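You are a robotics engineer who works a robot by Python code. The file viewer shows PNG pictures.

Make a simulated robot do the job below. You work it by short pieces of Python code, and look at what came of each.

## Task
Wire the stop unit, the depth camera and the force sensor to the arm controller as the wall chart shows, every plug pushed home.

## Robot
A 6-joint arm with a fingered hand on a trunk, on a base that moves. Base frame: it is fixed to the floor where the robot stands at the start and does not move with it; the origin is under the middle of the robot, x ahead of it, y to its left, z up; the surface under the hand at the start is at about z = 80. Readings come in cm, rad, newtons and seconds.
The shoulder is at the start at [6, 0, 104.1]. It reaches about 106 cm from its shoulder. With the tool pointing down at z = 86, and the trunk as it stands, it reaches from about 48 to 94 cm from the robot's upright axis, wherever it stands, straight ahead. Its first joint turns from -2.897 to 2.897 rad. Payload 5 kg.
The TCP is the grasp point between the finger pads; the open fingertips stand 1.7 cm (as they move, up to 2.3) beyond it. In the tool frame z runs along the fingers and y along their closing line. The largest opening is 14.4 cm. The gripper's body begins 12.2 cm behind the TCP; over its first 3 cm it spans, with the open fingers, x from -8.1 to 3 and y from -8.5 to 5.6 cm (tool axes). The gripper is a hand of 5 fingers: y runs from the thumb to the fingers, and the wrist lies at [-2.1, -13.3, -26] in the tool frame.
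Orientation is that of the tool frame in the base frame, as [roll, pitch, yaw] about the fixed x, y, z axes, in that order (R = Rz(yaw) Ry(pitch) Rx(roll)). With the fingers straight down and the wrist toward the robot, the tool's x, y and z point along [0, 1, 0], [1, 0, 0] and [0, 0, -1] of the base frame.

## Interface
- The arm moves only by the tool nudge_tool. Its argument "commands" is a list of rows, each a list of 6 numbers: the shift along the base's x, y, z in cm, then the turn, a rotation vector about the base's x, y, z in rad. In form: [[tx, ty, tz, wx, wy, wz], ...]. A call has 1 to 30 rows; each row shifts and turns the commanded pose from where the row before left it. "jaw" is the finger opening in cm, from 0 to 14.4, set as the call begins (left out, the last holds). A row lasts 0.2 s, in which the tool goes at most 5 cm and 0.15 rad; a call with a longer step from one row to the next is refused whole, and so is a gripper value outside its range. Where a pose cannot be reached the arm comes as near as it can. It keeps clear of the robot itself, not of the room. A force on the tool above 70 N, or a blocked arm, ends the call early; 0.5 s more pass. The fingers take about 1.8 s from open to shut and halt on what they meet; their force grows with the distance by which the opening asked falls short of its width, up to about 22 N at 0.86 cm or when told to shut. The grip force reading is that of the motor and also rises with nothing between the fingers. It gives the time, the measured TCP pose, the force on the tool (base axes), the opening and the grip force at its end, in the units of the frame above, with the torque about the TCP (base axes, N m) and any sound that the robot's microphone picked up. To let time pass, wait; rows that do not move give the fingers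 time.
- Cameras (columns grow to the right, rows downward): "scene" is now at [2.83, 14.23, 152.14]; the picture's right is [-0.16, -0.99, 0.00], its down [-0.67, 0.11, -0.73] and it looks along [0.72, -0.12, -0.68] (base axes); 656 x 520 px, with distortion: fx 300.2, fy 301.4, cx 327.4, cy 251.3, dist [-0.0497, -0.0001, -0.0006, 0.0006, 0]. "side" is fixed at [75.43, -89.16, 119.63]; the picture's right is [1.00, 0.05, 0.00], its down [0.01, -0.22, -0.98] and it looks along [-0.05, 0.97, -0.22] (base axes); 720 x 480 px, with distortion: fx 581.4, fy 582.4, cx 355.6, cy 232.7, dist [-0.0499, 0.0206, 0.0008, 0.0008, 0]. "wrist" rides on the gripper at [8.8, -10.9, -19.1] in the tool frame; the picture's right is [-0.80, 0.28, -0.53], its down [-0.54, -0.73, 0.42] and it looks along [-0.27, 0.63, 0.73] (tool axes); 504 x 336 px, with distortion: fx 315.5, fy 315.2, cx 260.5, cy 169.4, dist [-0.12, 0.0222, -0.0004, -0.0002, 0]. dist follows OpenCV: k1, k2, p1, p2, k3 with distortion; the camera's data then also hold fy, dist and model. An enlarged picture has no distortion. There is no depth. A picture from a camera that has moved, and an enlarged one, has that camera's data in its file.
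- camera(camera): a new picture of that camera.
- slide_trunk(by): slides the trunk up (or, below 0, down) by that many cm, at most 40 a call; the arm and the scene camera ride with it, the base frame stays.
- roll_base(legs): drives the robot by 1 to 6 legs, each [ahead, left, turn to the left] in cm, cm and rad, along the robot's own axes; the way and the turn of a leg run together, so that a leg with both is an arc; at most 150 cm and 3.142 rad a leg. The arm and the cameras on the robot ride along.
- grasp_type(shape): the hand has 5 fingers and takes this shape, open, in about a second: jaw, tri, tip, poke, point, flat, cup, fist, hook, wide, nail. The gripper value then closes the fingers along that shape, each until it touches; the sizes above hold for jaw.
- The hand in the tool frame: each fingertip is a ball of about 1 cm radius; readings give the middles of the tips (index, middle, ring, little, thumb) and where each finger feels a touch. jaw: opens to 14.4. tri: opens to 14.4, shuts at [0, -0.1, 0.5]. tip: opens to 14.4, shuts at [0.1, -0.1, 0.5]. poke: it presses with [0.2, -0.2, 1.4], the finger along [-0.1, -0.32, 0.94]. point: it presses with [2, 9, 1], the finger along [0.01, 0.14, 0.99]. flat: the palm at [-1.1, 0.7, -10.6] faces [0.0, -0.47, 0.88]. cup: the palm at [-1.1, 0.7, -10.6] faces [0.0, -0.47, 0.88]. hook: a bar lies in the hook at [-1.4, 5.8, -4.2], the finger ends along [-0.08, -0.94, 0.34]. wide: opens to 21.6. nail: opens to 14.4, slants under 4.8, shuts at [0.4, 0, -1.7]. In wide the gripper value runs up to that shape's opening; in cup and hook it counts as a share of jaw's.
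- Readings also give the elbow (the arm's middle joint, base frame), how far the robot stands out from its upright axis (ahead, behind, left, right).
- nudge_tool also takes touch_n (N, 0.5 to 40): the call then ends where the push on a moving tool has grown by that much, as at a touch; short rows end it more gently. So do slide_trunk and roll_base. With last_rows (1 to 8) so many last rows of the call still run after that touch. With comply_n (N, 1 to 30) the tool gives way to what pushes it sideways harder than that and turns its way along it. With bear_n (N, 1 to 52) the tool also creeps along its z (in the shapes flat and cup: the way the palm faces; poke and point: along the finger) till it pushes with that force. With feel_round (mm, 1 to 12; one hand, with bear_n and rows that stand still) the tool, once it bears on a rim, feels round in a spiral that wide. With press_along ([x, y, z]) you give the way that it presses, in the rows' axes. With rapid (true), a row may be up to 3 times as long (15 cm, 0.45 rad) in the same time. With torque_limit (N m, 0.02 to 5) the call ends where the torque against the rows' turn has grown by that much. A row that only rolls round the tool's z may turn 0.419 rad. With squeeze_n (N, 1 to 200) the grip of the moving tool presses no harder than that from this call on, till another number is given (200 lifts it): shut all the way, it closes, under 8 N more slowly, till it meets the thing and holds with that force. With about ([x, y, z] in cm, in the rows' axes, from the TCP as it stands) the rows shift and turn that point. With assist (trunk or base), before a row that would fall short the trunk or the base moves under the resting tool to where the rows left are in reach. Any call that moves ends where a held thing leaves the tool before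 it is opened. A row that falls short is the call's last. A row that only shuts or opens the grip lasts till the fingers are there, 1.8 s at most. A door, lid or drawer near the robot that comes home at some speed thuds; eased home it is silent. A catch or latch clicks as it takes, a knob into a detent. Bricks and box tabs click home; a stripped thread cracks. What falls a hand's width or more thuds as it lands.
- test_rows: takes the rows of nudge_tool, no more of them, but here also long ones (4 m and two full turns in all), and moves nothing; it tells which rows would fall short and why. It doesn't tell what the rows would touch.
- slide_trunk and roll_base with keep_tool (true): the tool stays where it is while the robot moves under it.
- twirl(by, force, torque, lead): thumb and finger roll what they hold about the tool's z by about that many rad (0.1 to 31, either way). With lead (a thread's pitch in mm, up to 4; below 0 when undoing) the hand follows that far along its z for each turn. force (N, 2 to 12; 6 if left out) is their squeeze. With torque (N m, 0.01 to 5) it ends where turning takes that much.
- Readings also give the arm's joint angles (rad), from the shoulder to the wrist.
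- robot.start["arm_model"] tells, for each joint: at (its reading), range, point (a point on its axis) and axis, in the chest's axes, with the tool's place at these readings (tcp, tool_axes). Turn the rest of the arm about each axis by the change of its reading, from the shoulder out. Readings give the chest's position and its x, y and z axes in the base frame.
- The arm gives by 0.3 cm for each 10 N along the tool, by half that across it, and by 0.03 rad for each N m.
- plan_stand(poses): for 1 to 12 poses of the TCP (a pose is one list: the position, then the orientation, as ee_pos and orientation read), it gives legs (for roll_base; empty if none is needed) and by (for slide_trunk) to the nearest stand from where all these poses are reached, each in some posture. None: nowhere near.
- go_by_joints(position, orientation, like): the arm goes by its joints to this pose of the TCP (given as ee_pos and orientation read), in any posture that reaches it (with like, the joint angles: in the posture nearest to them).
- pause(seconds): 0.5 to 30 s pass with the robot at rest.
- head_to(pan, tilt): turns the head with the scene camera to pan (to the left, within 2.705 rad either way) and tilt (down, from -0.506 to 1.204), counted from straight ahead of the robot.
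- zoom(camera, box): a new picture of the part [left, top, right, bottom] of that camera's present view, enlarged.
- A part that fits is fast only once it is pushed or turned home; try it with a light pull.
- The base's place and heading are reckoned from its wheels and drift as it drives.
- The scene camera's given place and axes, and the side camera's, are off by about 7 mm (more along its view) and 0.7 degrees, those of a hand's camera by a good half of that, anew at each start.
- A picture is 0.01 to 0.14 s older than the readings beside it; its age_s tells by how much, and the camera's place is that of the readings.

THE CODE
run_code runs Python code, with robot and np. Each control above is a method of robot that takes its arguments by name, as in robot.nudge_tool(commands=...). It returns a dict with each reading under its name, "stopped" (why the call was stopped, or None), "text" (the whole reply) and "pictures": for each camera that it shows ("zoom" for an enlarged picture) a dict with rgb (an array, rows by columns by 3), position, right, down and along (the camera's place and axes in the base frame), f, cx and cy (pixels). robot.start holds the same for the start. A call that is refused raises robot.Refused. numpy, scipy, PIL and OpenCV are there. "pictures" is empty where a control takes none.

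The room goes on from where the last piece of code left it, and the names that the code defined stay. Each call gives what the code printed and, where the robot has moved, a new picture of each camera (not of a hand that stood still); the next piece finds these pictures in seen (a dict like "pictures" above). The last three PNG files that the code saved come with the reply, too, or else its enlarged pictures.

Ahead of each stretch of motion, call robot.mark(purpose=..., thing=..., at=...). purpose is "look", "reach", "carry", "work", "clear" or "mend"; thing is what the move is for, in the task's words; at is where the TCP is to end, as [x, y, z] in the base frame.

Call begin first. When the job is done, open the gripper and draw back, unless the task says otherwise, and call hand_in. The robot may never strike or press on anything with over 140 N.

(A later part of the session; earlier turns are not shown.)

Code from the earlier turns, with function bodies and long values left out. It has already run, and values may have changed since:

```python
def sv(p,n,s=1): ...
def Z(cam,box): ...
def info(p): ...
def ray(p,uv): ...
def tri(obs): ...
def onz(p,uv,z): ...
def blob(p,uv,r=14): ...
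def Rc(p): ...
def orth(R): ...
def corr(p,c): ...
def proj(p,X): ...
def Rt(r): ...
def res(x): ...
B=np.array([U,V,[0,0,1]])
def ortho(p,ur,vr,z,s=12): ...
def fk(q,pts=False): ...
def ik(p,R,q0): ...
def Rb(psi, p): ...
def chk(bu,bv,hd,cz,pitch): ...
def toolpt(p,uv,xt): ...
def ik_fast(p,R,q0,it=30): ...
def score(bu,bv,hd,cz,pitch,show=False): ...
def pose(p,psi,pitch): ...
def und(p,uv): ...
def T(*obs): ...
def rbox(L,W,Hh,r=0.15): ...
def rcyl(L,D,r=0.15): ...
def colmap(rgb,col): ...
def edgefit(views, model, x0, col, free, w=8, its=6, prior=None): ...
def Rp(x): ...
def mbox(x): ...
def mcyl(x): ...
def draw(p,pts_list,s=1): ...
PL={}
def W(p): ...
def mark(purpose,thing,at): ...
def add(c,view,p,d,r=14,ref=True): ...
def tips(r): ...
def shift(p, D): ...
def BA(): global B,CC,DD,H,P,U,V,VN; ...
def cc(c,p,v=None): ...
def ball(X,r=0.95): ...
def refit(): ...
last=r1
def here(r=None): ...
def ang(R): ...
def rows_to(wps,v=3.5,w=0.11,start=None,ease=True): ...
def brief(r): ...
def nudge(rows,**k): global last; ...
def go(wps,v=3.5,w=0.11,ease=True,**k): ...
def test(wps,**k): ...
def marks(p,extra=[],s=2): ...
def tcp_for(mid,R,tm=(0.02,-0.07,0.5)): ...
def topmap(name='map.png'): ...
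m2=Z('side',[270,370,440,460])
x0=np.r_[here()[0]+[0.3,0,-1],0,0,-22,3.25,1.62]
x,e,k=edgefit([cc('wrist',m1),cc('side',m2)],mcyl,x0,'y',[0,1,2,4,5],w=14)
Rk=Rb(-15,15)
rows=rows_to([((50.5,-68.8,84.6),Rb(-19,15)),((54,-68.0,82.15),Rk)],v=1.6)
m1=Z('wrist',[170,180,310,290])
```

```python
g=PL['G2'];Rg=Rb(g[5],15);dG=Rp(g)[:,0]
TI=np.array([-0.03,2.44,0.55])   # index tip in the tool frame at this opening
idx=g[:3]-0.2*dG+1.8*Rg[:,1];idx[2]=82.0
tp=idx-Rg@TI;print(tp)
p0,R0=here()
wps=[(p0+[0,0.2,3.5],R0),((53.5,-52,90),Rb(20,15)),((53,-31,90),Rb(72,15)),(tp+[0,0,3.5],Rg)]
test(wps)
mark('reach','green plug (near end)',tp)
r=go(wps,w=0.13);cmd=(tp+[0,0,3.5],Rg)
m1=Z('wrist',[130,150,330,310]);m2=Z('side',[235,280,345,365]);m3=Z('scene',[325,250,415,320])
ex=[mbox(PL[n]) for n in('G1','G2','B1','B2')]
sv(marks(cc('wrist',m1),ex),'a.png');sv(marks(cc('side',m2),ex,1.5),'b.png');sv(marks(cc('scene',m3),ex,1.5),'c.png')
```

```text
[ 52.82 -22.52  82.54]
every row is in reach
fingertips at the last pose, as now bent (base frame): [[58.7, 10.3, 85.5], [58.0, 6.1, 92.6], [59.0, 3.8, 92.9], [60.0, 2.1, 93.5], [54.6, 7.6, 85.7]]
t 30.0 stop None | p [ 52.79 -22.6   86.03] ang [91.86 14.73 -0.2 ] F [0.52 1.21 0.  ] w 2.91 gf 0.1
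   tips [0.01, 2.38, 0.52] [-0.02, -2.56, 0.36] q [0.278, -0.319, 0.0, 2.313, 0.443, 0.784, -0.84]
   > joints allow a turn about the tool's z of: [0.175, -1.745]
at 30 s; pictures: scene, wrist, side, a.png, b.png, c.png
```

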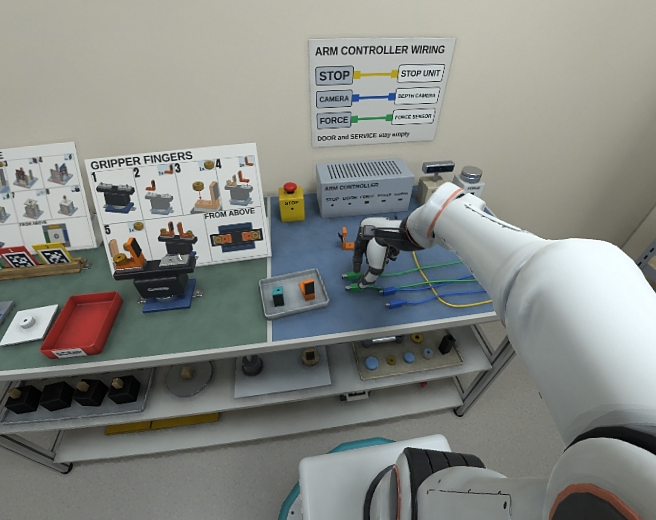

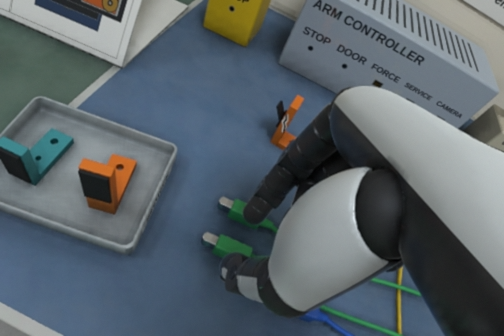

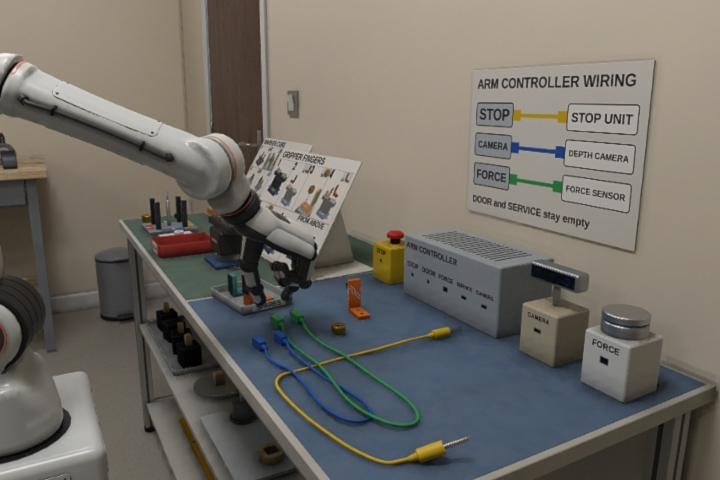

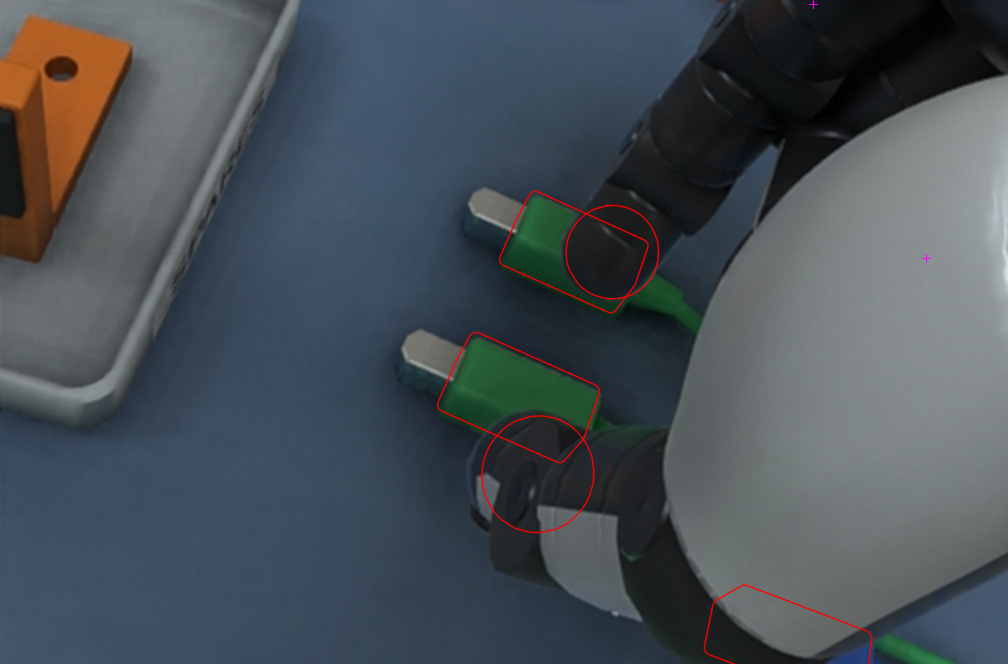

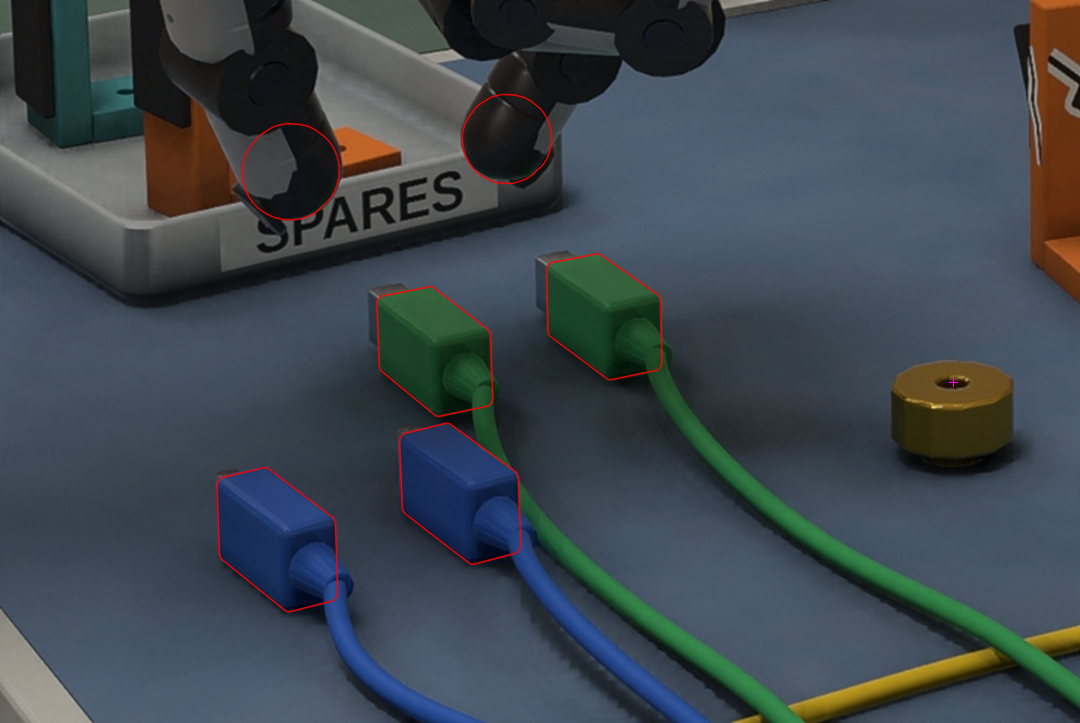

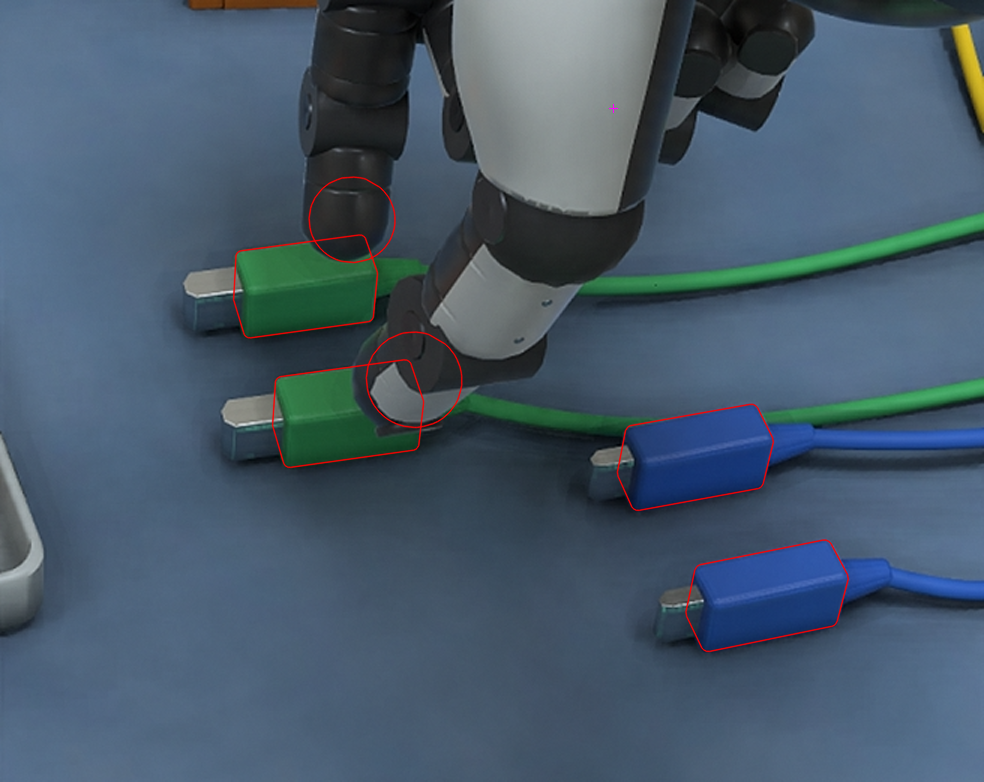

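```python
def rel(path,start):
    # rows (base axes) along bench points from a start point
    Pp=np.array([start]+list(path),float);return np.c_[np.diff(Pp,axis=0)@B,np.zeros((len(Pp)-1,3))].tolist()
yd=Rg[:,1];up=np.array([0,0,1.])
ramp=[(0.26,.14),(0.6,.36),(0.95,.53),(1.3,.63),(1.65,.68),(2.0,.68),(2.25,.66)]
mark('work','green plug (tip it onto its flat side)',tp-2.25*yd+.66*up)
path=[tp+up*a for a in(2.7,1.6,.7,.15,0)]+[tp-a*yd+b*up for a,b in ramp]
r=nudge(rel(path,cmd[0]));cmd=(path[-1],Rg)
m1=Z('wrist',[150,170,310,300]);m2=Z('side',[245,290,325,350]);m3=Z('scene',[335,262,395,310])
```

```text
t 33.6 stop None | p [ 50.62 -22.43  83.21] ang [91.71 15.01 -0.25] F [-0.13 -0.39  0.2 ] w 2.91 gf 0.0
   tips [0.01, 2.38, 0.52] [-0.02, -2.56, 0.36] q [0.3, -0.351, 0.0, 2.414, 0.527, 0.737, -0.925]
   > joints allow a turn about the tool's z of: [0.0, -1.745]
at 34 s; pictures: scene, wrist, side, 076_zoom.png, 077_zoom.png, 078_zoom.png
```

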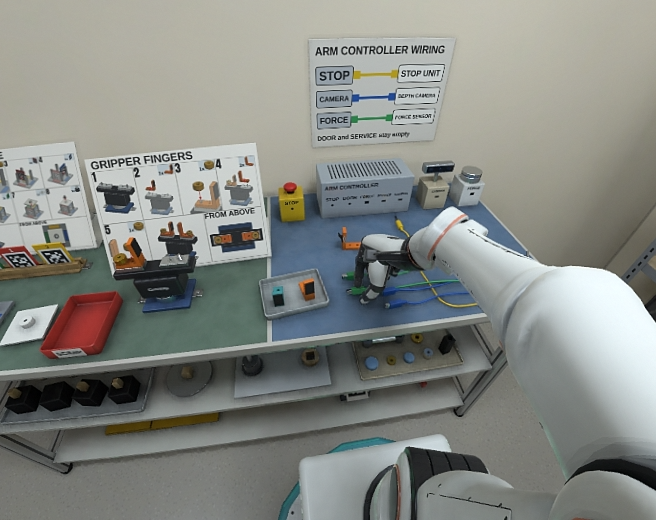

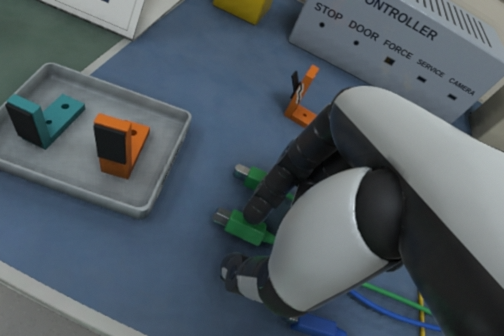

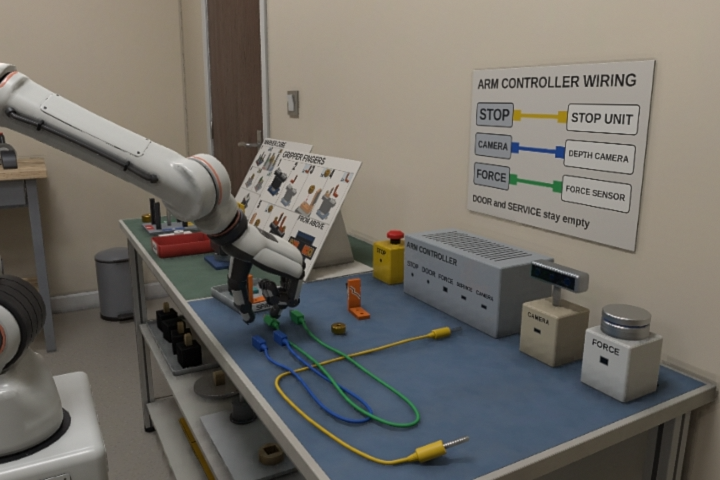

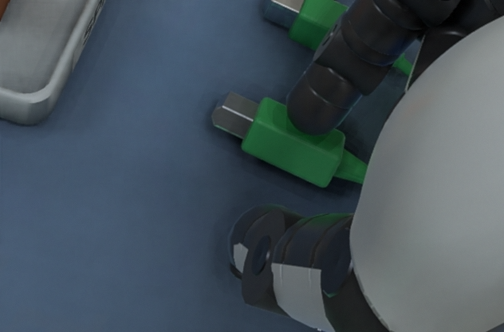

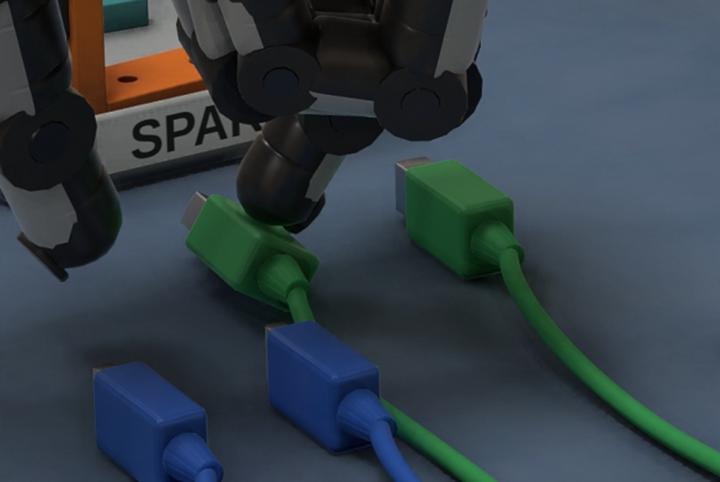

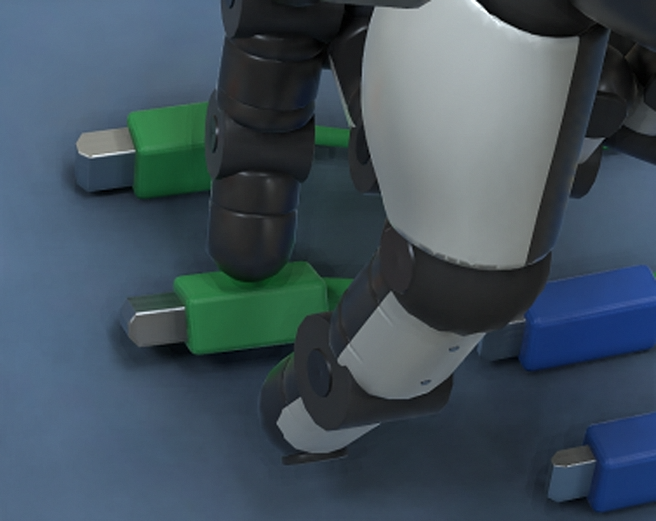

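```python
x0=PL['G2'].copy();x0[0]-=1.1;x0[2]+=.1;x0[3]=-58
vs=[cc('wrist',m1),cc('side',m2),cc('scene',m3)]
x,e,k=edgefit(vs,mbox,x0,'g',[0,1,2,3,4,5],w=16);x,e,k=edgefit(vs,mbox,x,'g',[0,1,2,3,4,5],w=6);print(x,e,k)
G2t=x
print(tips(last)[[0,4]]@B.T)
c=np.array([[0,j*x[7]/2,k*x[8]/2] for j in(-1,1) for k in(-1,1)])@Rp(x).T+x[:3];print(c)
sv(marks(vs[0],[mbox(x)]),'a.png');sv(marks(vs[1],[mbox(x)],1.5),'b.png')
```

```text
[ 52.3  -22.17  81.13 -58.38   1.19  89.74   3.17   1.38   1.76] 0.6723822597988818 272
[[ 52.99 -22.22  82.7 ]
 [ 48.05 -22.43  82.87]]
[[ 53.41 -22.18  81.25]
 [ 51.91 -22.15  82.17]
 [ 52.69 -22.2   80.08]
 [ 51.19 -22.17  81.  ]]
at 34 s; pictures: a.png, b.png
```

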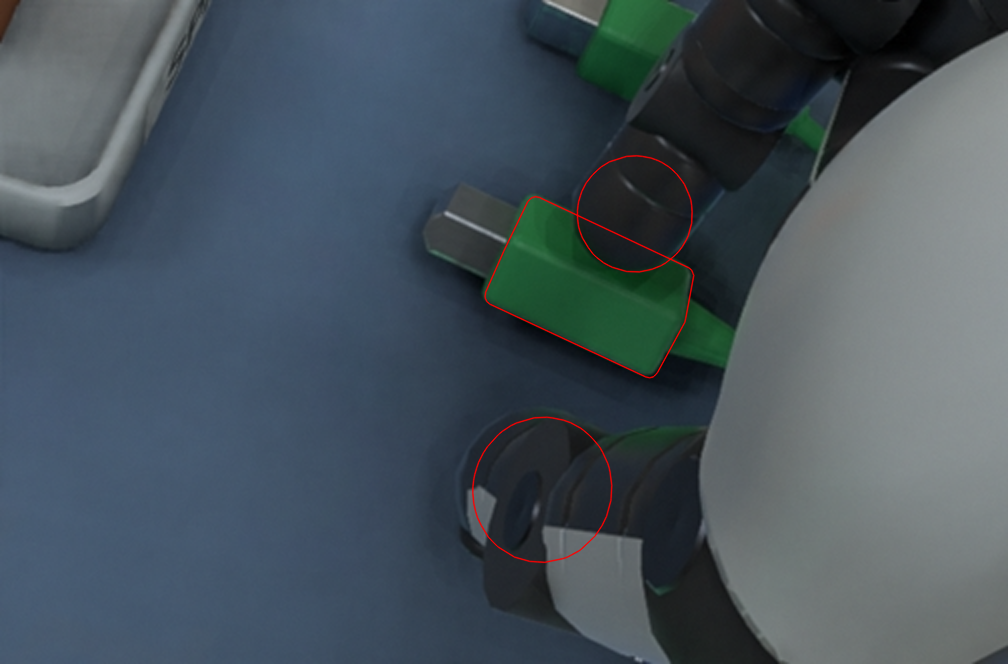

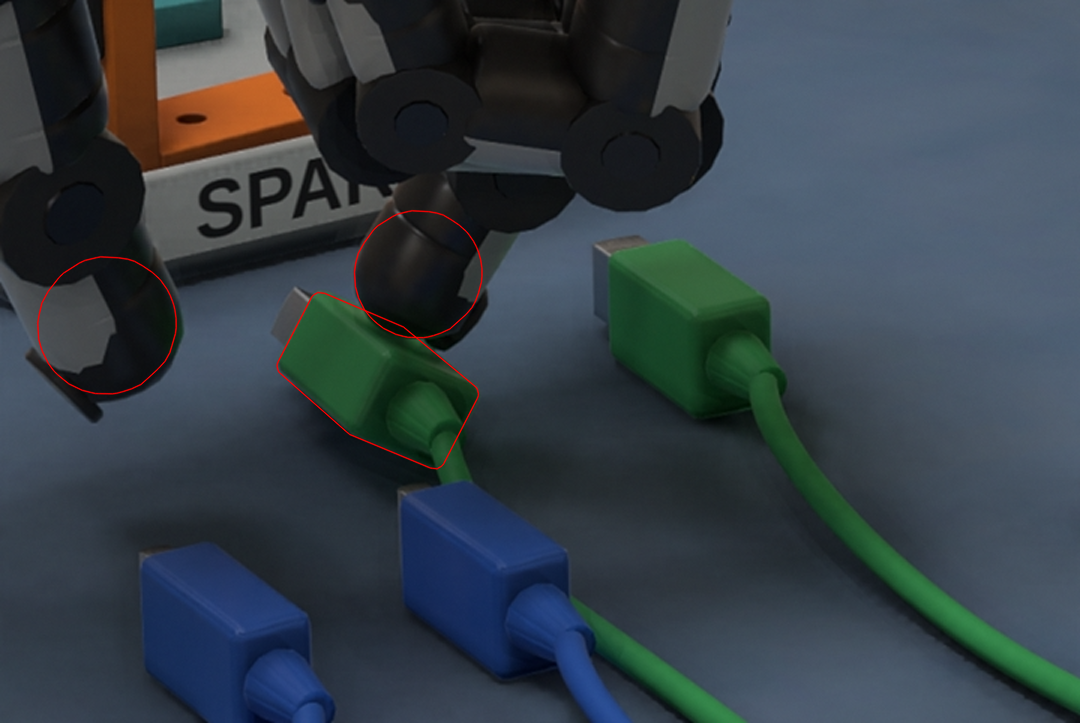

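```python
c0=cmd[0]
path=[c0-a*yd+b*up for a,b in[(.3,.0),(.6,-.02),(.9,-.06),(1.15,-.12)]]
print(robot.test_rows(commands=rel(path,c0))['text'])
r=nudge(rel(path,c0));cmd=(path[-1],Rg)
def look(boxes,x0,col,model=mbox,free=[0,1,2,3,4,5],w=16,show=True):
    vs=[cc(c,Z(c,b)) for c,b in boxes]
    x,e,k=edgefit(vs,model,x0,col,free,w=w);x,e,k=edgefit(vs,model,x,col,free,w=6);print('fit',x,round(e,2),k)
    if show:
        for v_,n in zip(vs,'abc'): sv(marks(v_,[model(x)],1.5 if v_['rgb'].shape[1]>600 else 2),n+'.png')
    return x,vs
bx=[('wrist',[150,170,310,300]),('side',[245,290,325,350]),('scene',[335,262,395,310])]
x0=G2t.copy();x0[:4]=[51.8,-22.2,80.8,-85]
x,vs=look(bx,x0,'g');print(tips(last)[[0,4]]@B.T)
```

```text
every row is in reach
fingertips at the last pose, as now bent (base frame): [[55.8, 8.5, 82.5], [55.0, 4.3, 89.2], [56.1, 2.0, 89.8], [56.9, 0.4, 90.3], [51.8, 5.7, 82.7]]
t 34.9 stop None | p [ 49.45 -22.67  83.15] ang [91.74 14.9   0.03] F [1.12 1.42 2.4 ] w 2.88 gf 0.1
   tips [0.01, 2.38, 0.52] [-0.02, -2.56, 0.36] q [0.312, -0.386, 0.0, 2.442, 0.527, 0.747, -0.939]
   > touch: [[-0.72, 2.53, 1.58], -, -, -, -]
   > joints allow a turn about the tool's z of: [0.0, -1.745]
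fit [ 51.72 -22.19  80.74 -86.12   0.72  88.11   3.17   1.38   1.76] 0.92 293
[[ 51.83 -22.46  82.65]
 [ 46.89 -22.68  82.8 ]]
at 35 s; pictures: scene, wrist, side, a.png, b.png, c.png
```

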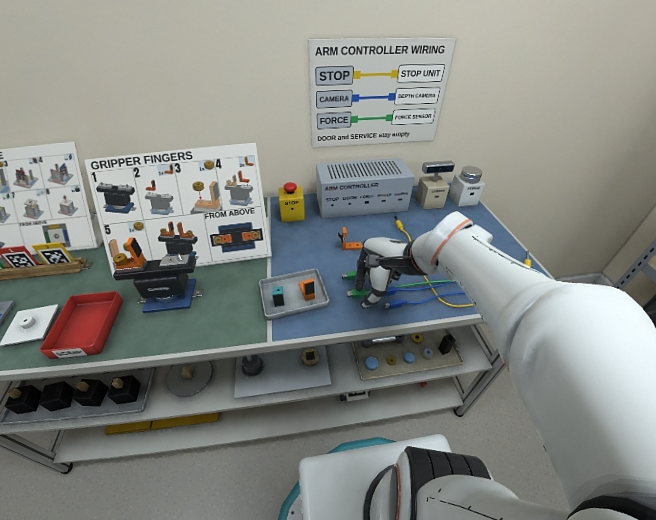

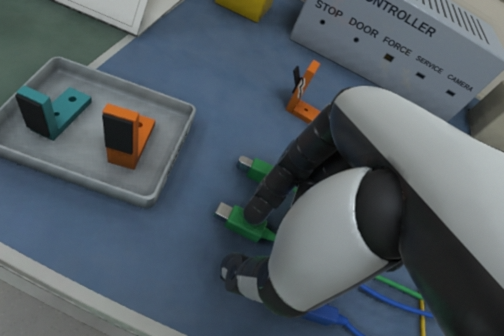

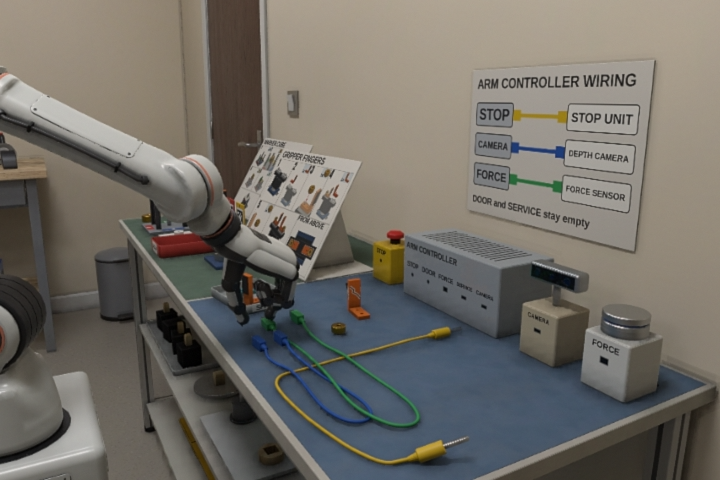

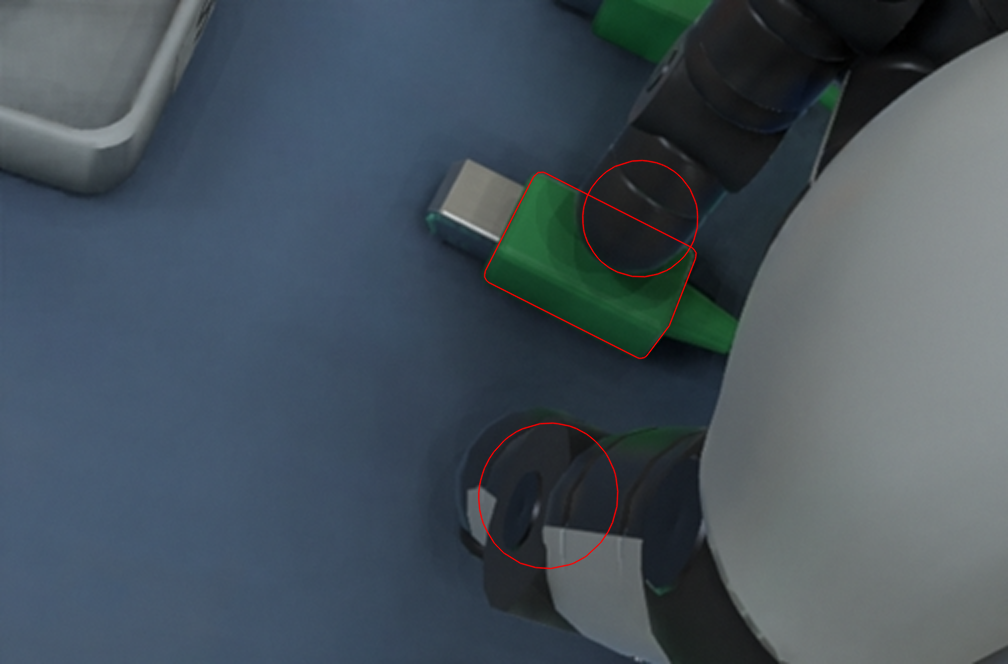

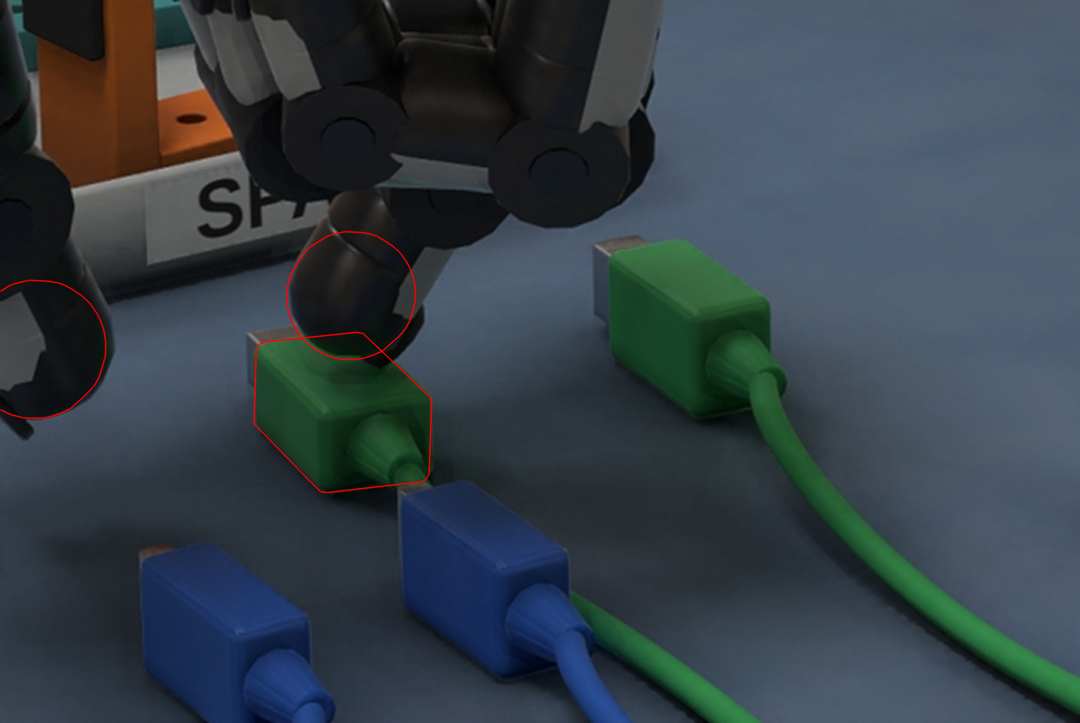

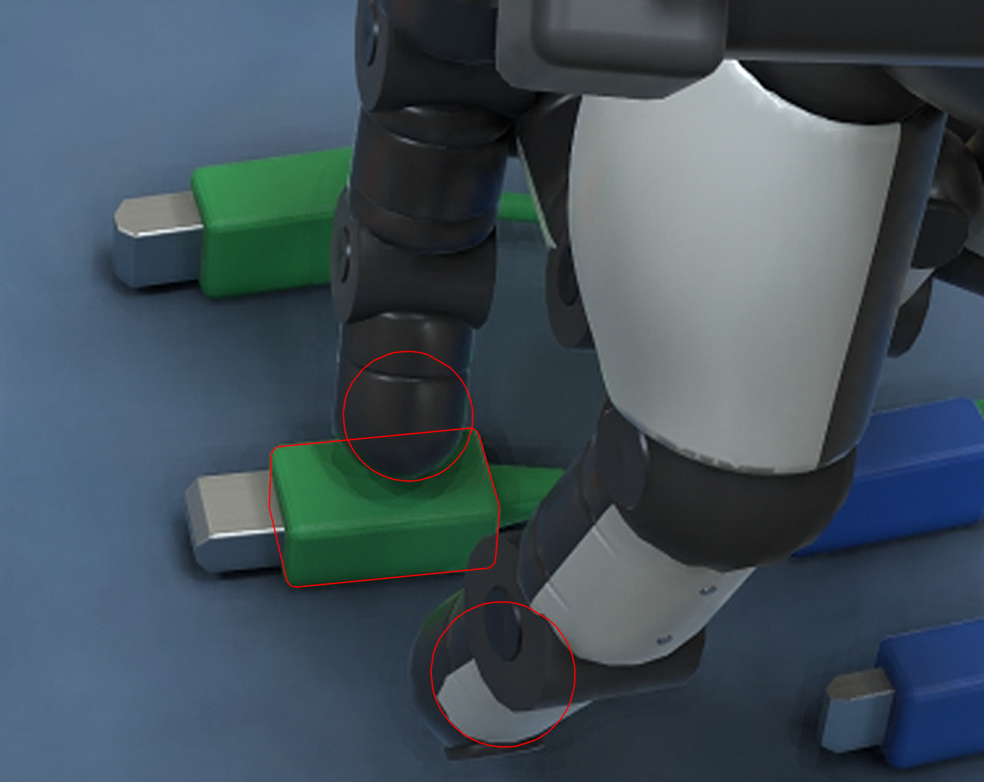

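```python
c0=cmd[0]
path=[c0-a*yd+b*up for a,b in[(0,.12),(0,.28),(0,.45)]]
r=nudge(rel(path,c0));cmd=(path[-1],Rg)
x,vs=look(bx,x,'g');print(tips(last)[[0,4]]@B.T)
```

```text
t 35.9 stop None | p [ 49.54 -22.56  83.61] ang [91.96 14.9  -0.14] F [-0.28 -0.06  0.4 ] w 2.76 gf 0.1
   tips [0.01, 2.38, 0.52] [-0.02, -2.56, 0.36] q [0.312, -0.391, 0.0, 2.431, 0.508, 0.761, -0.925]
   > joints allow a turn about the tool's z of: [0.0, -1.745]
fit [ 51.99 -22.22  81.08 -74.47   4.28  90.17   3.17   1.38   1.76] 0.56 281
[[ 51.92 -22.34  83.1 ]
 [ 46.98 -22.58  83.26]]
at 36 s; pictures: scene, wrist, side, a.png, b.png, c.png
```

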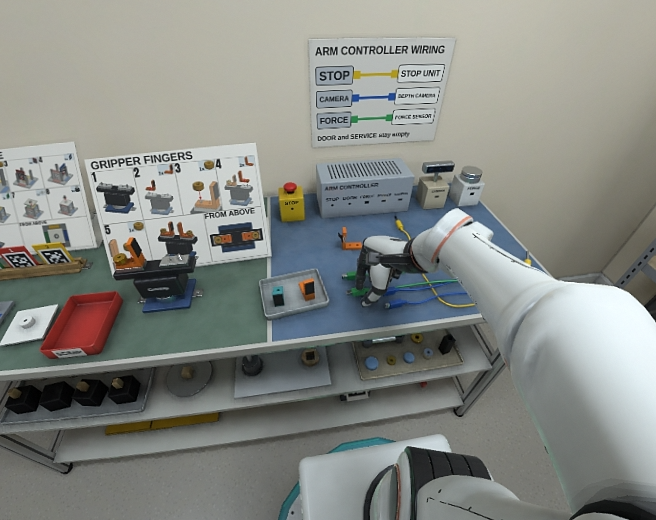

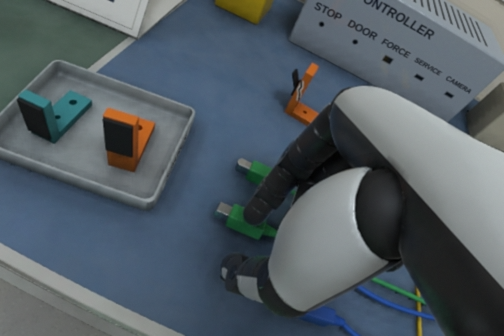

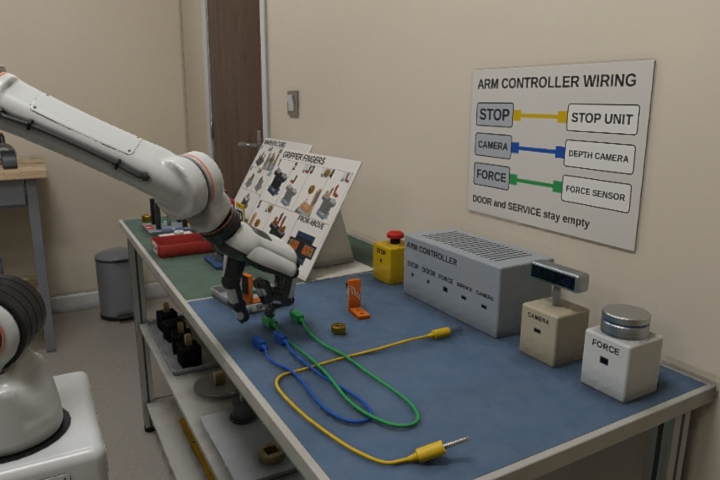

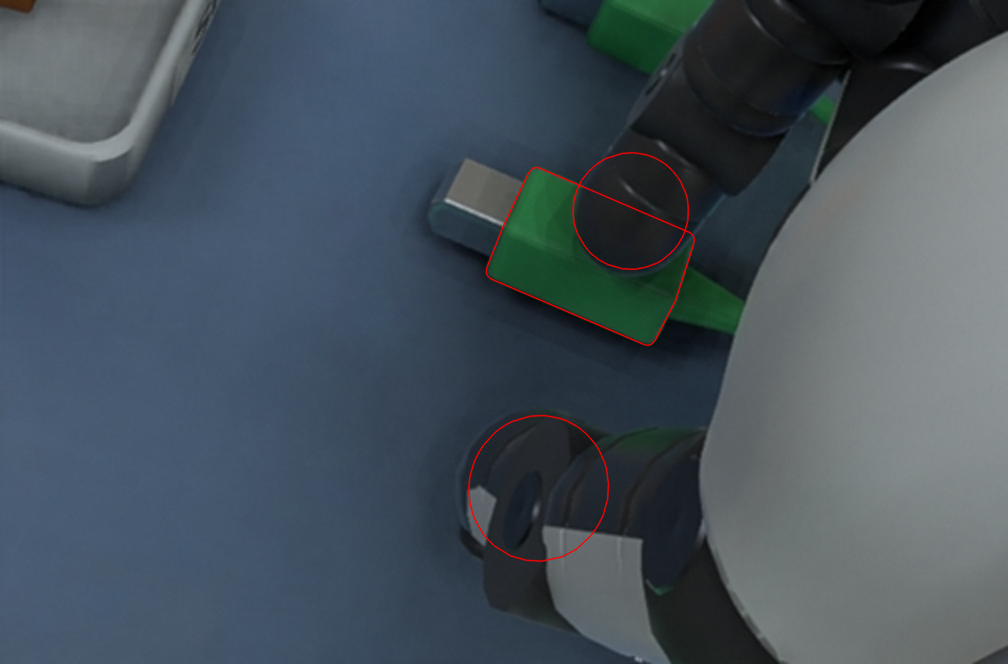

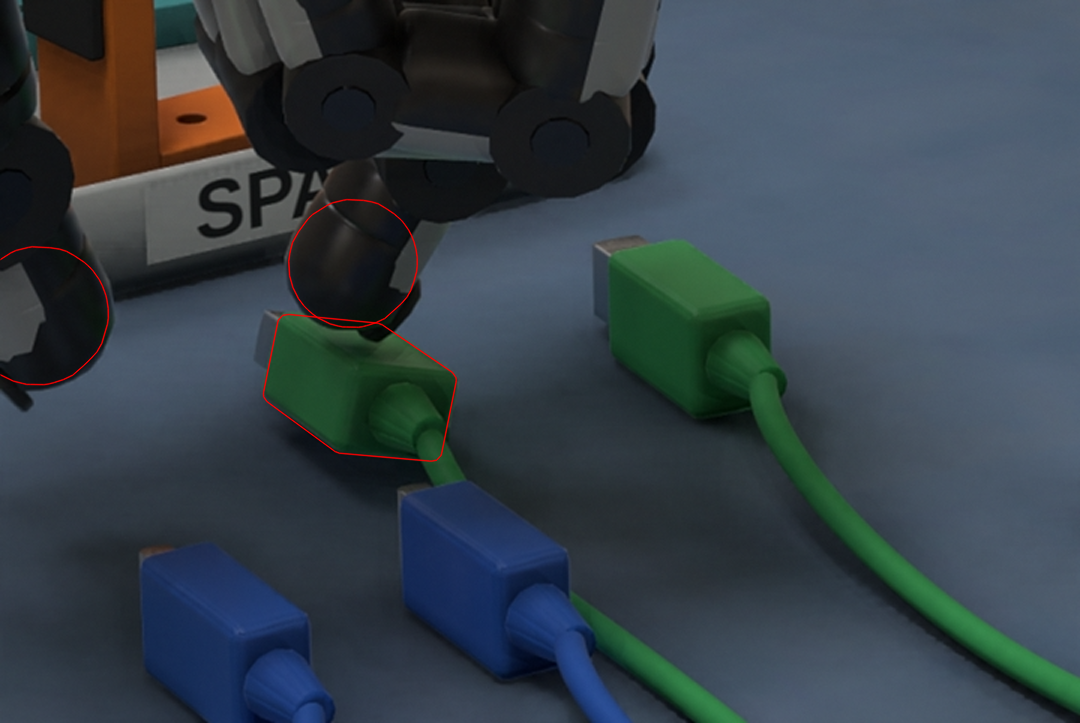

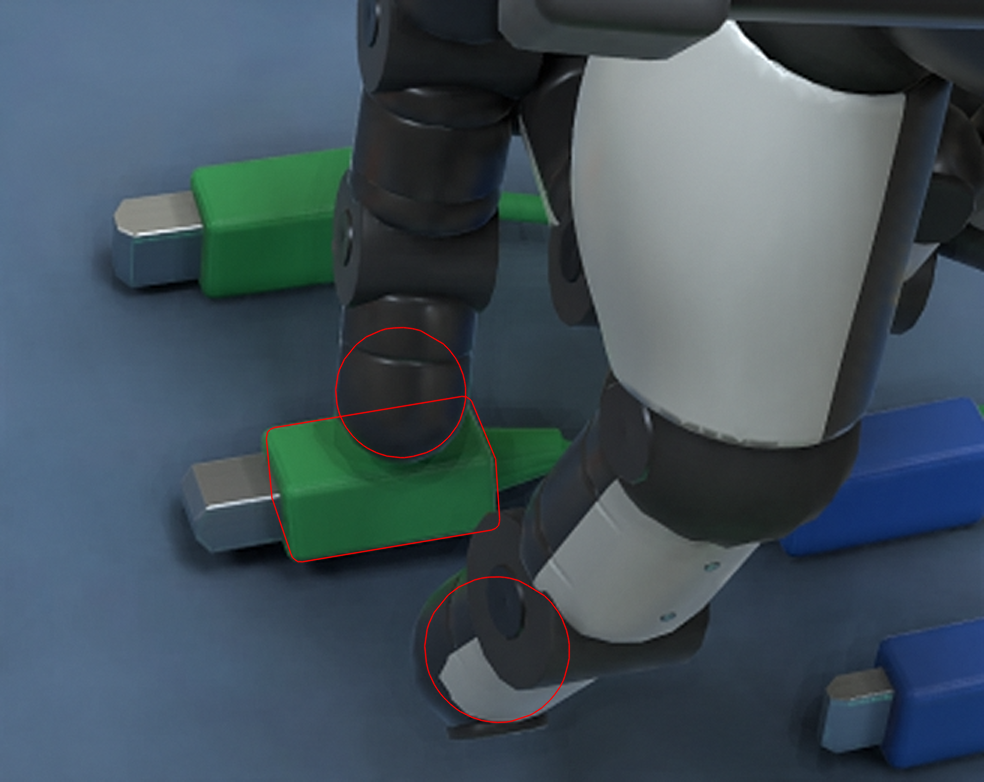

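```python
c0=cmd[0]
mark('reach','green plug (near end)',c0+1.2*up+1.0*yd)
path=[c0+a*yd+b*up for a,b in[(0,.2),(0.1,.45),(0.3,.7),(0.6,.9)]]
r=nudge(rel(path,c0));cmd=(path[-1],Rg)
m1=Z('wrist',bx[0][1]);m2=Z('side',bx[1][1]);m3=Z('scene',bx[2][1])
```

```text
t 37.0 stop None | p [ 50.12 -22.46  84.52] ang [91.96 14.9  -0.14] F [ 0.47  1.12 -0.4 ] w 2.76 gf 0.0
   tips [0.01, 2.38, 0.52] [-0.02, -2.56, 0.36] q [0.305, -0.384, 0.0, 2.403, 0.48, 0.777, -0.897]
   > joints allow a turn about the tool's z of: [0.0, -1.745]
at 37 s; pictures: scene, wrist, side, 092_zoom.png, 093_zoom.png, 094_zoom.png
```

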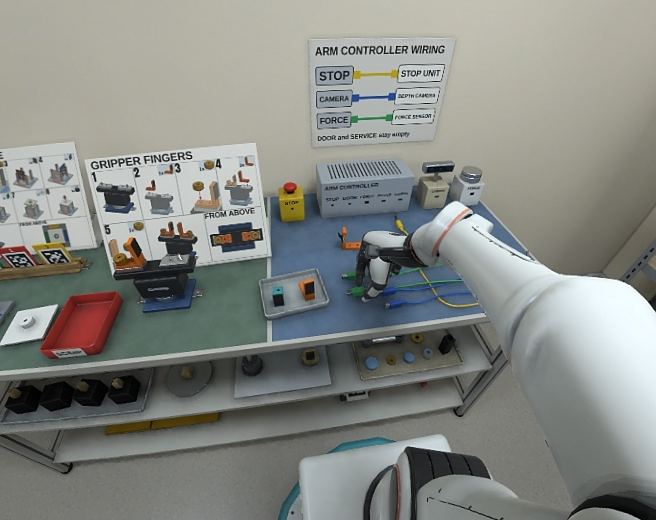

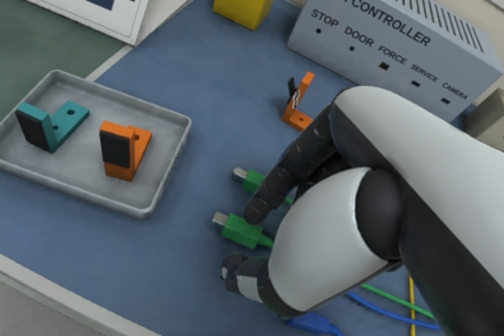

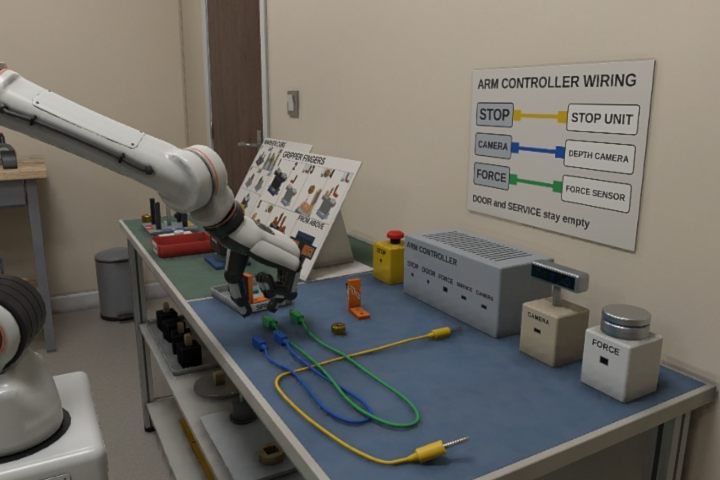

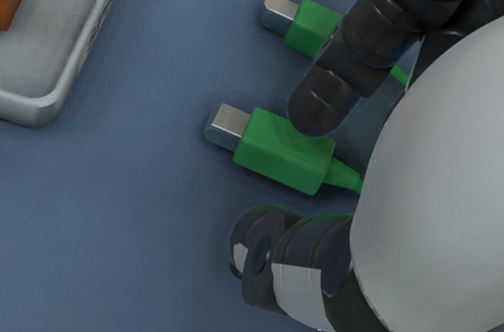

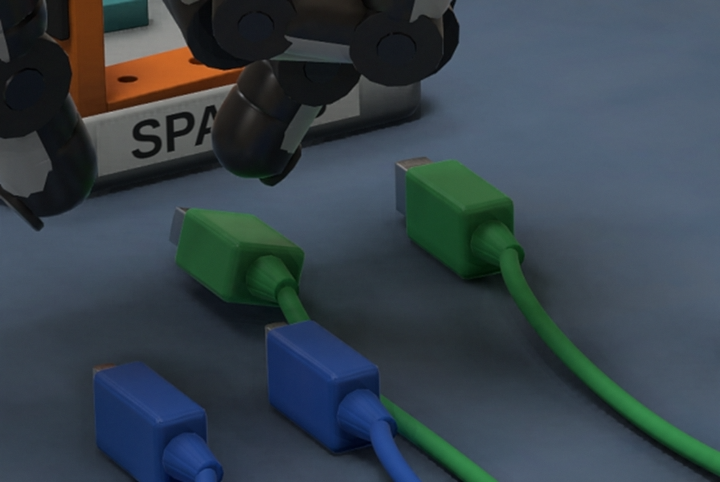

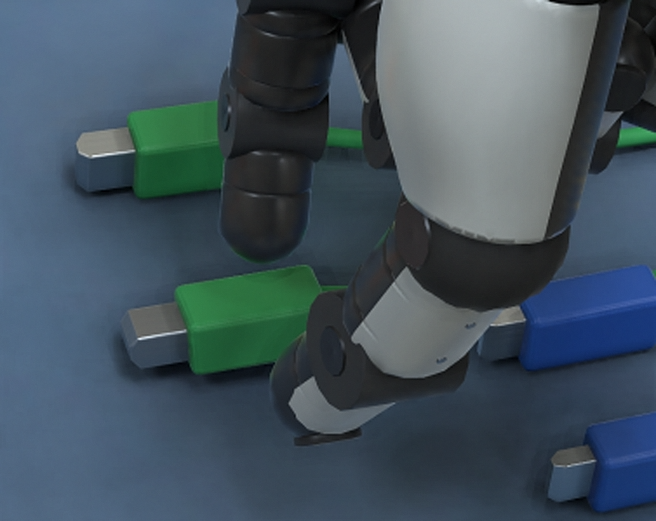

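```python
x,vs=look(bx,x,'g',show=False);G2t=x
def corners(x,s=0): return np.array([[s,j*x[7]/2,k*x[8]/2] for j in(-1,1) for k in(-1,1)])@Rp(x).T+x[:3]
print(corners(x,-.2));print(Rp(x))
def Rgrasp(d,wide,pitch):
    # tool frame: y along 'wide', x = plug axis raised by pitch
    d=d/np.linalg.norm(d);y=wide-d*(wide@d);y/=np.linalg.norm(y);n=np.cross(y,d)
    if n[2]<0: n=-n
    p=np.radians(pitch);xx=np.cos(p)*d+np.sin(p)*n
    return np.array([xx,y,np.cross(xx,y)]).T
Rw=Rp(x);wide=-Rw[:,2];print(wide)
Rg=Rgrasp(Rw[:,0],wide+np.array([0,0,.04]),15);print(ang(Rg),np.linalg.det(Rg))
TI=np.array([0.0,2.40,0.53]);TT=np.array([-0.02,-2.56,0.38])
mid=x[:3]-0.2*Rw[:,0]
n=np.cross(Rg[:,1],Rw[:,0]);n*=np.sign(n[2])
tp=mid-Rg@((TI+TT)/2)
# lowest point of the index nail
def nail_low(tp,R,ti,tt):
    pts=[ti+[s,.15,1.06] for s in(-.73,.73)]+[tt+[s,-.2,1.2] for s in(-.73,.73)]
    return (np.array(pts)@R.T+tp)[:,2]
lift=(80.09-nail_low(tp,Rg,TI,TT).min())/n[2];print('offset from axis',lift)
tp=tp+n*lift;print(tp,nail_low(tp,Rg,TI,TT),tp+Rg@TI,tp+Rg@TT)
```

```text
fit [ 51.98 -22.23  81.1  -74.54   3.57  90.39   3.17   1.38   1.76] 0.54 307
[[ 53.02 -22.39  81.54]
 [ 51.32 -22.38  82.01]
 [ 52.65 -22.48  80.21]
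 [ 50.96 -22.46  80.68]]
[[-0.01 -0.27 -0.96]
 [ 1.   -0.06  0.01]
 [-0.06 -0.96  0.27]]
[ 0.96 -0.01 -0.27]
[ 89.56  11.34 -13.2 ] 1.0000000000000002
offset from axis 0.8258563800522501
[ 52.35 -22.46  82.33] [80.09 80.37 81.31 81.59] [ 54.57 -22.37  81.28] [ 49.78 -22.38  82.55]
at 37 s; pictures: 096_zoom.png, 097_zoom.png, 098_zoom.png
```

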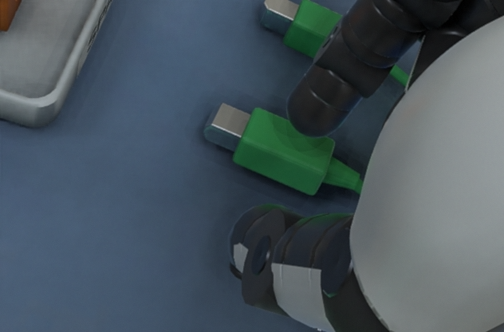

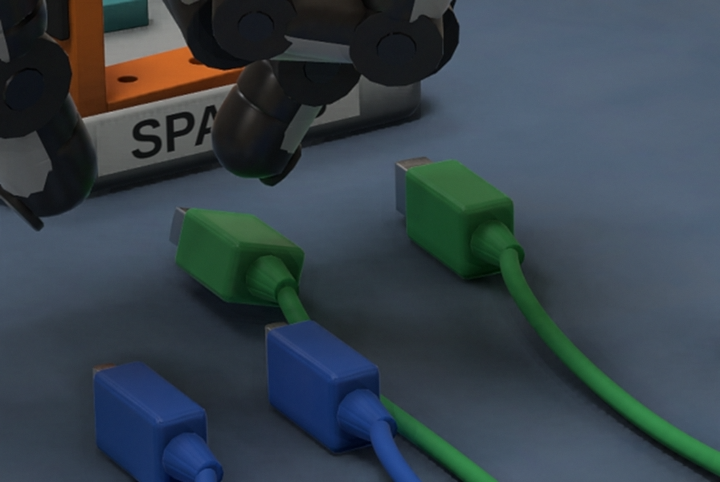

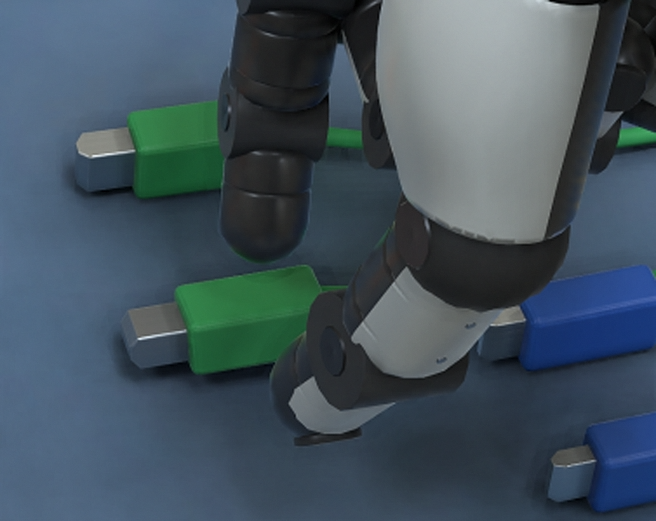

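```python
Rg=Rb(90.4,11.5)
tp=np.array([51.75,-22.52,81.76])
off=here()[0]-cmd[0];print('meas-cmd',off)
wps=[(tp+[0.25,0,2.0],Rg),(tp+[0.28,0,0.9],Rg),(tp+[0.05,0,0.25],Rg)]
rows=rows_to(wps,v=0.6,start=cmd)+[[0,0,-0.08,0,0,0]]*7
r=nudge(rows,touch_n=2.0)
print(tips(last)[[0,4]]@B.T)
x,vs=look(bx,x,'g')
```

```text
meas-cmd [0.1  0.12 0.09]
t 40.4 stop stopped in row 14: the force on the tool changed by as much as was asked; the commanded pose now lies on the row's line, as far along as the tool got | p [ 51.76 -22.46  81.76] ang [90.95 11.63 -0.26] F [ 0.23 -0.38  1.4 ] w 2.83 gf 0.1
   tips [0.01, 2.38, 0.52] [-0.02, -2.56, 0.36] q [0.237, -0.318, 0.0, 2.412, 0.482, 0.623, -0.812]
   > touch: [[-0.74, 2.53, 1.68], -, -, -, [-0.79, -2.78, 1.53]]
   > joints allow a turn about the tool's z of: [0.0, -1.745]
   > stopped in row 14: the force on the tool changed by as much as was asked; the commanded pose now lies on the row's line, as far along as the tool got
[[ 54.14 -22.31  81.24]
 [ 49.2  -22.45  81.41]]
fit [ 52.02 -22.23  81.09 -74.93   3.59  90.97   3.17   1.38   1.76] 0.9 289
at 40 s; pictures: scene, wrist, side, a.png, b.png, c.png
```

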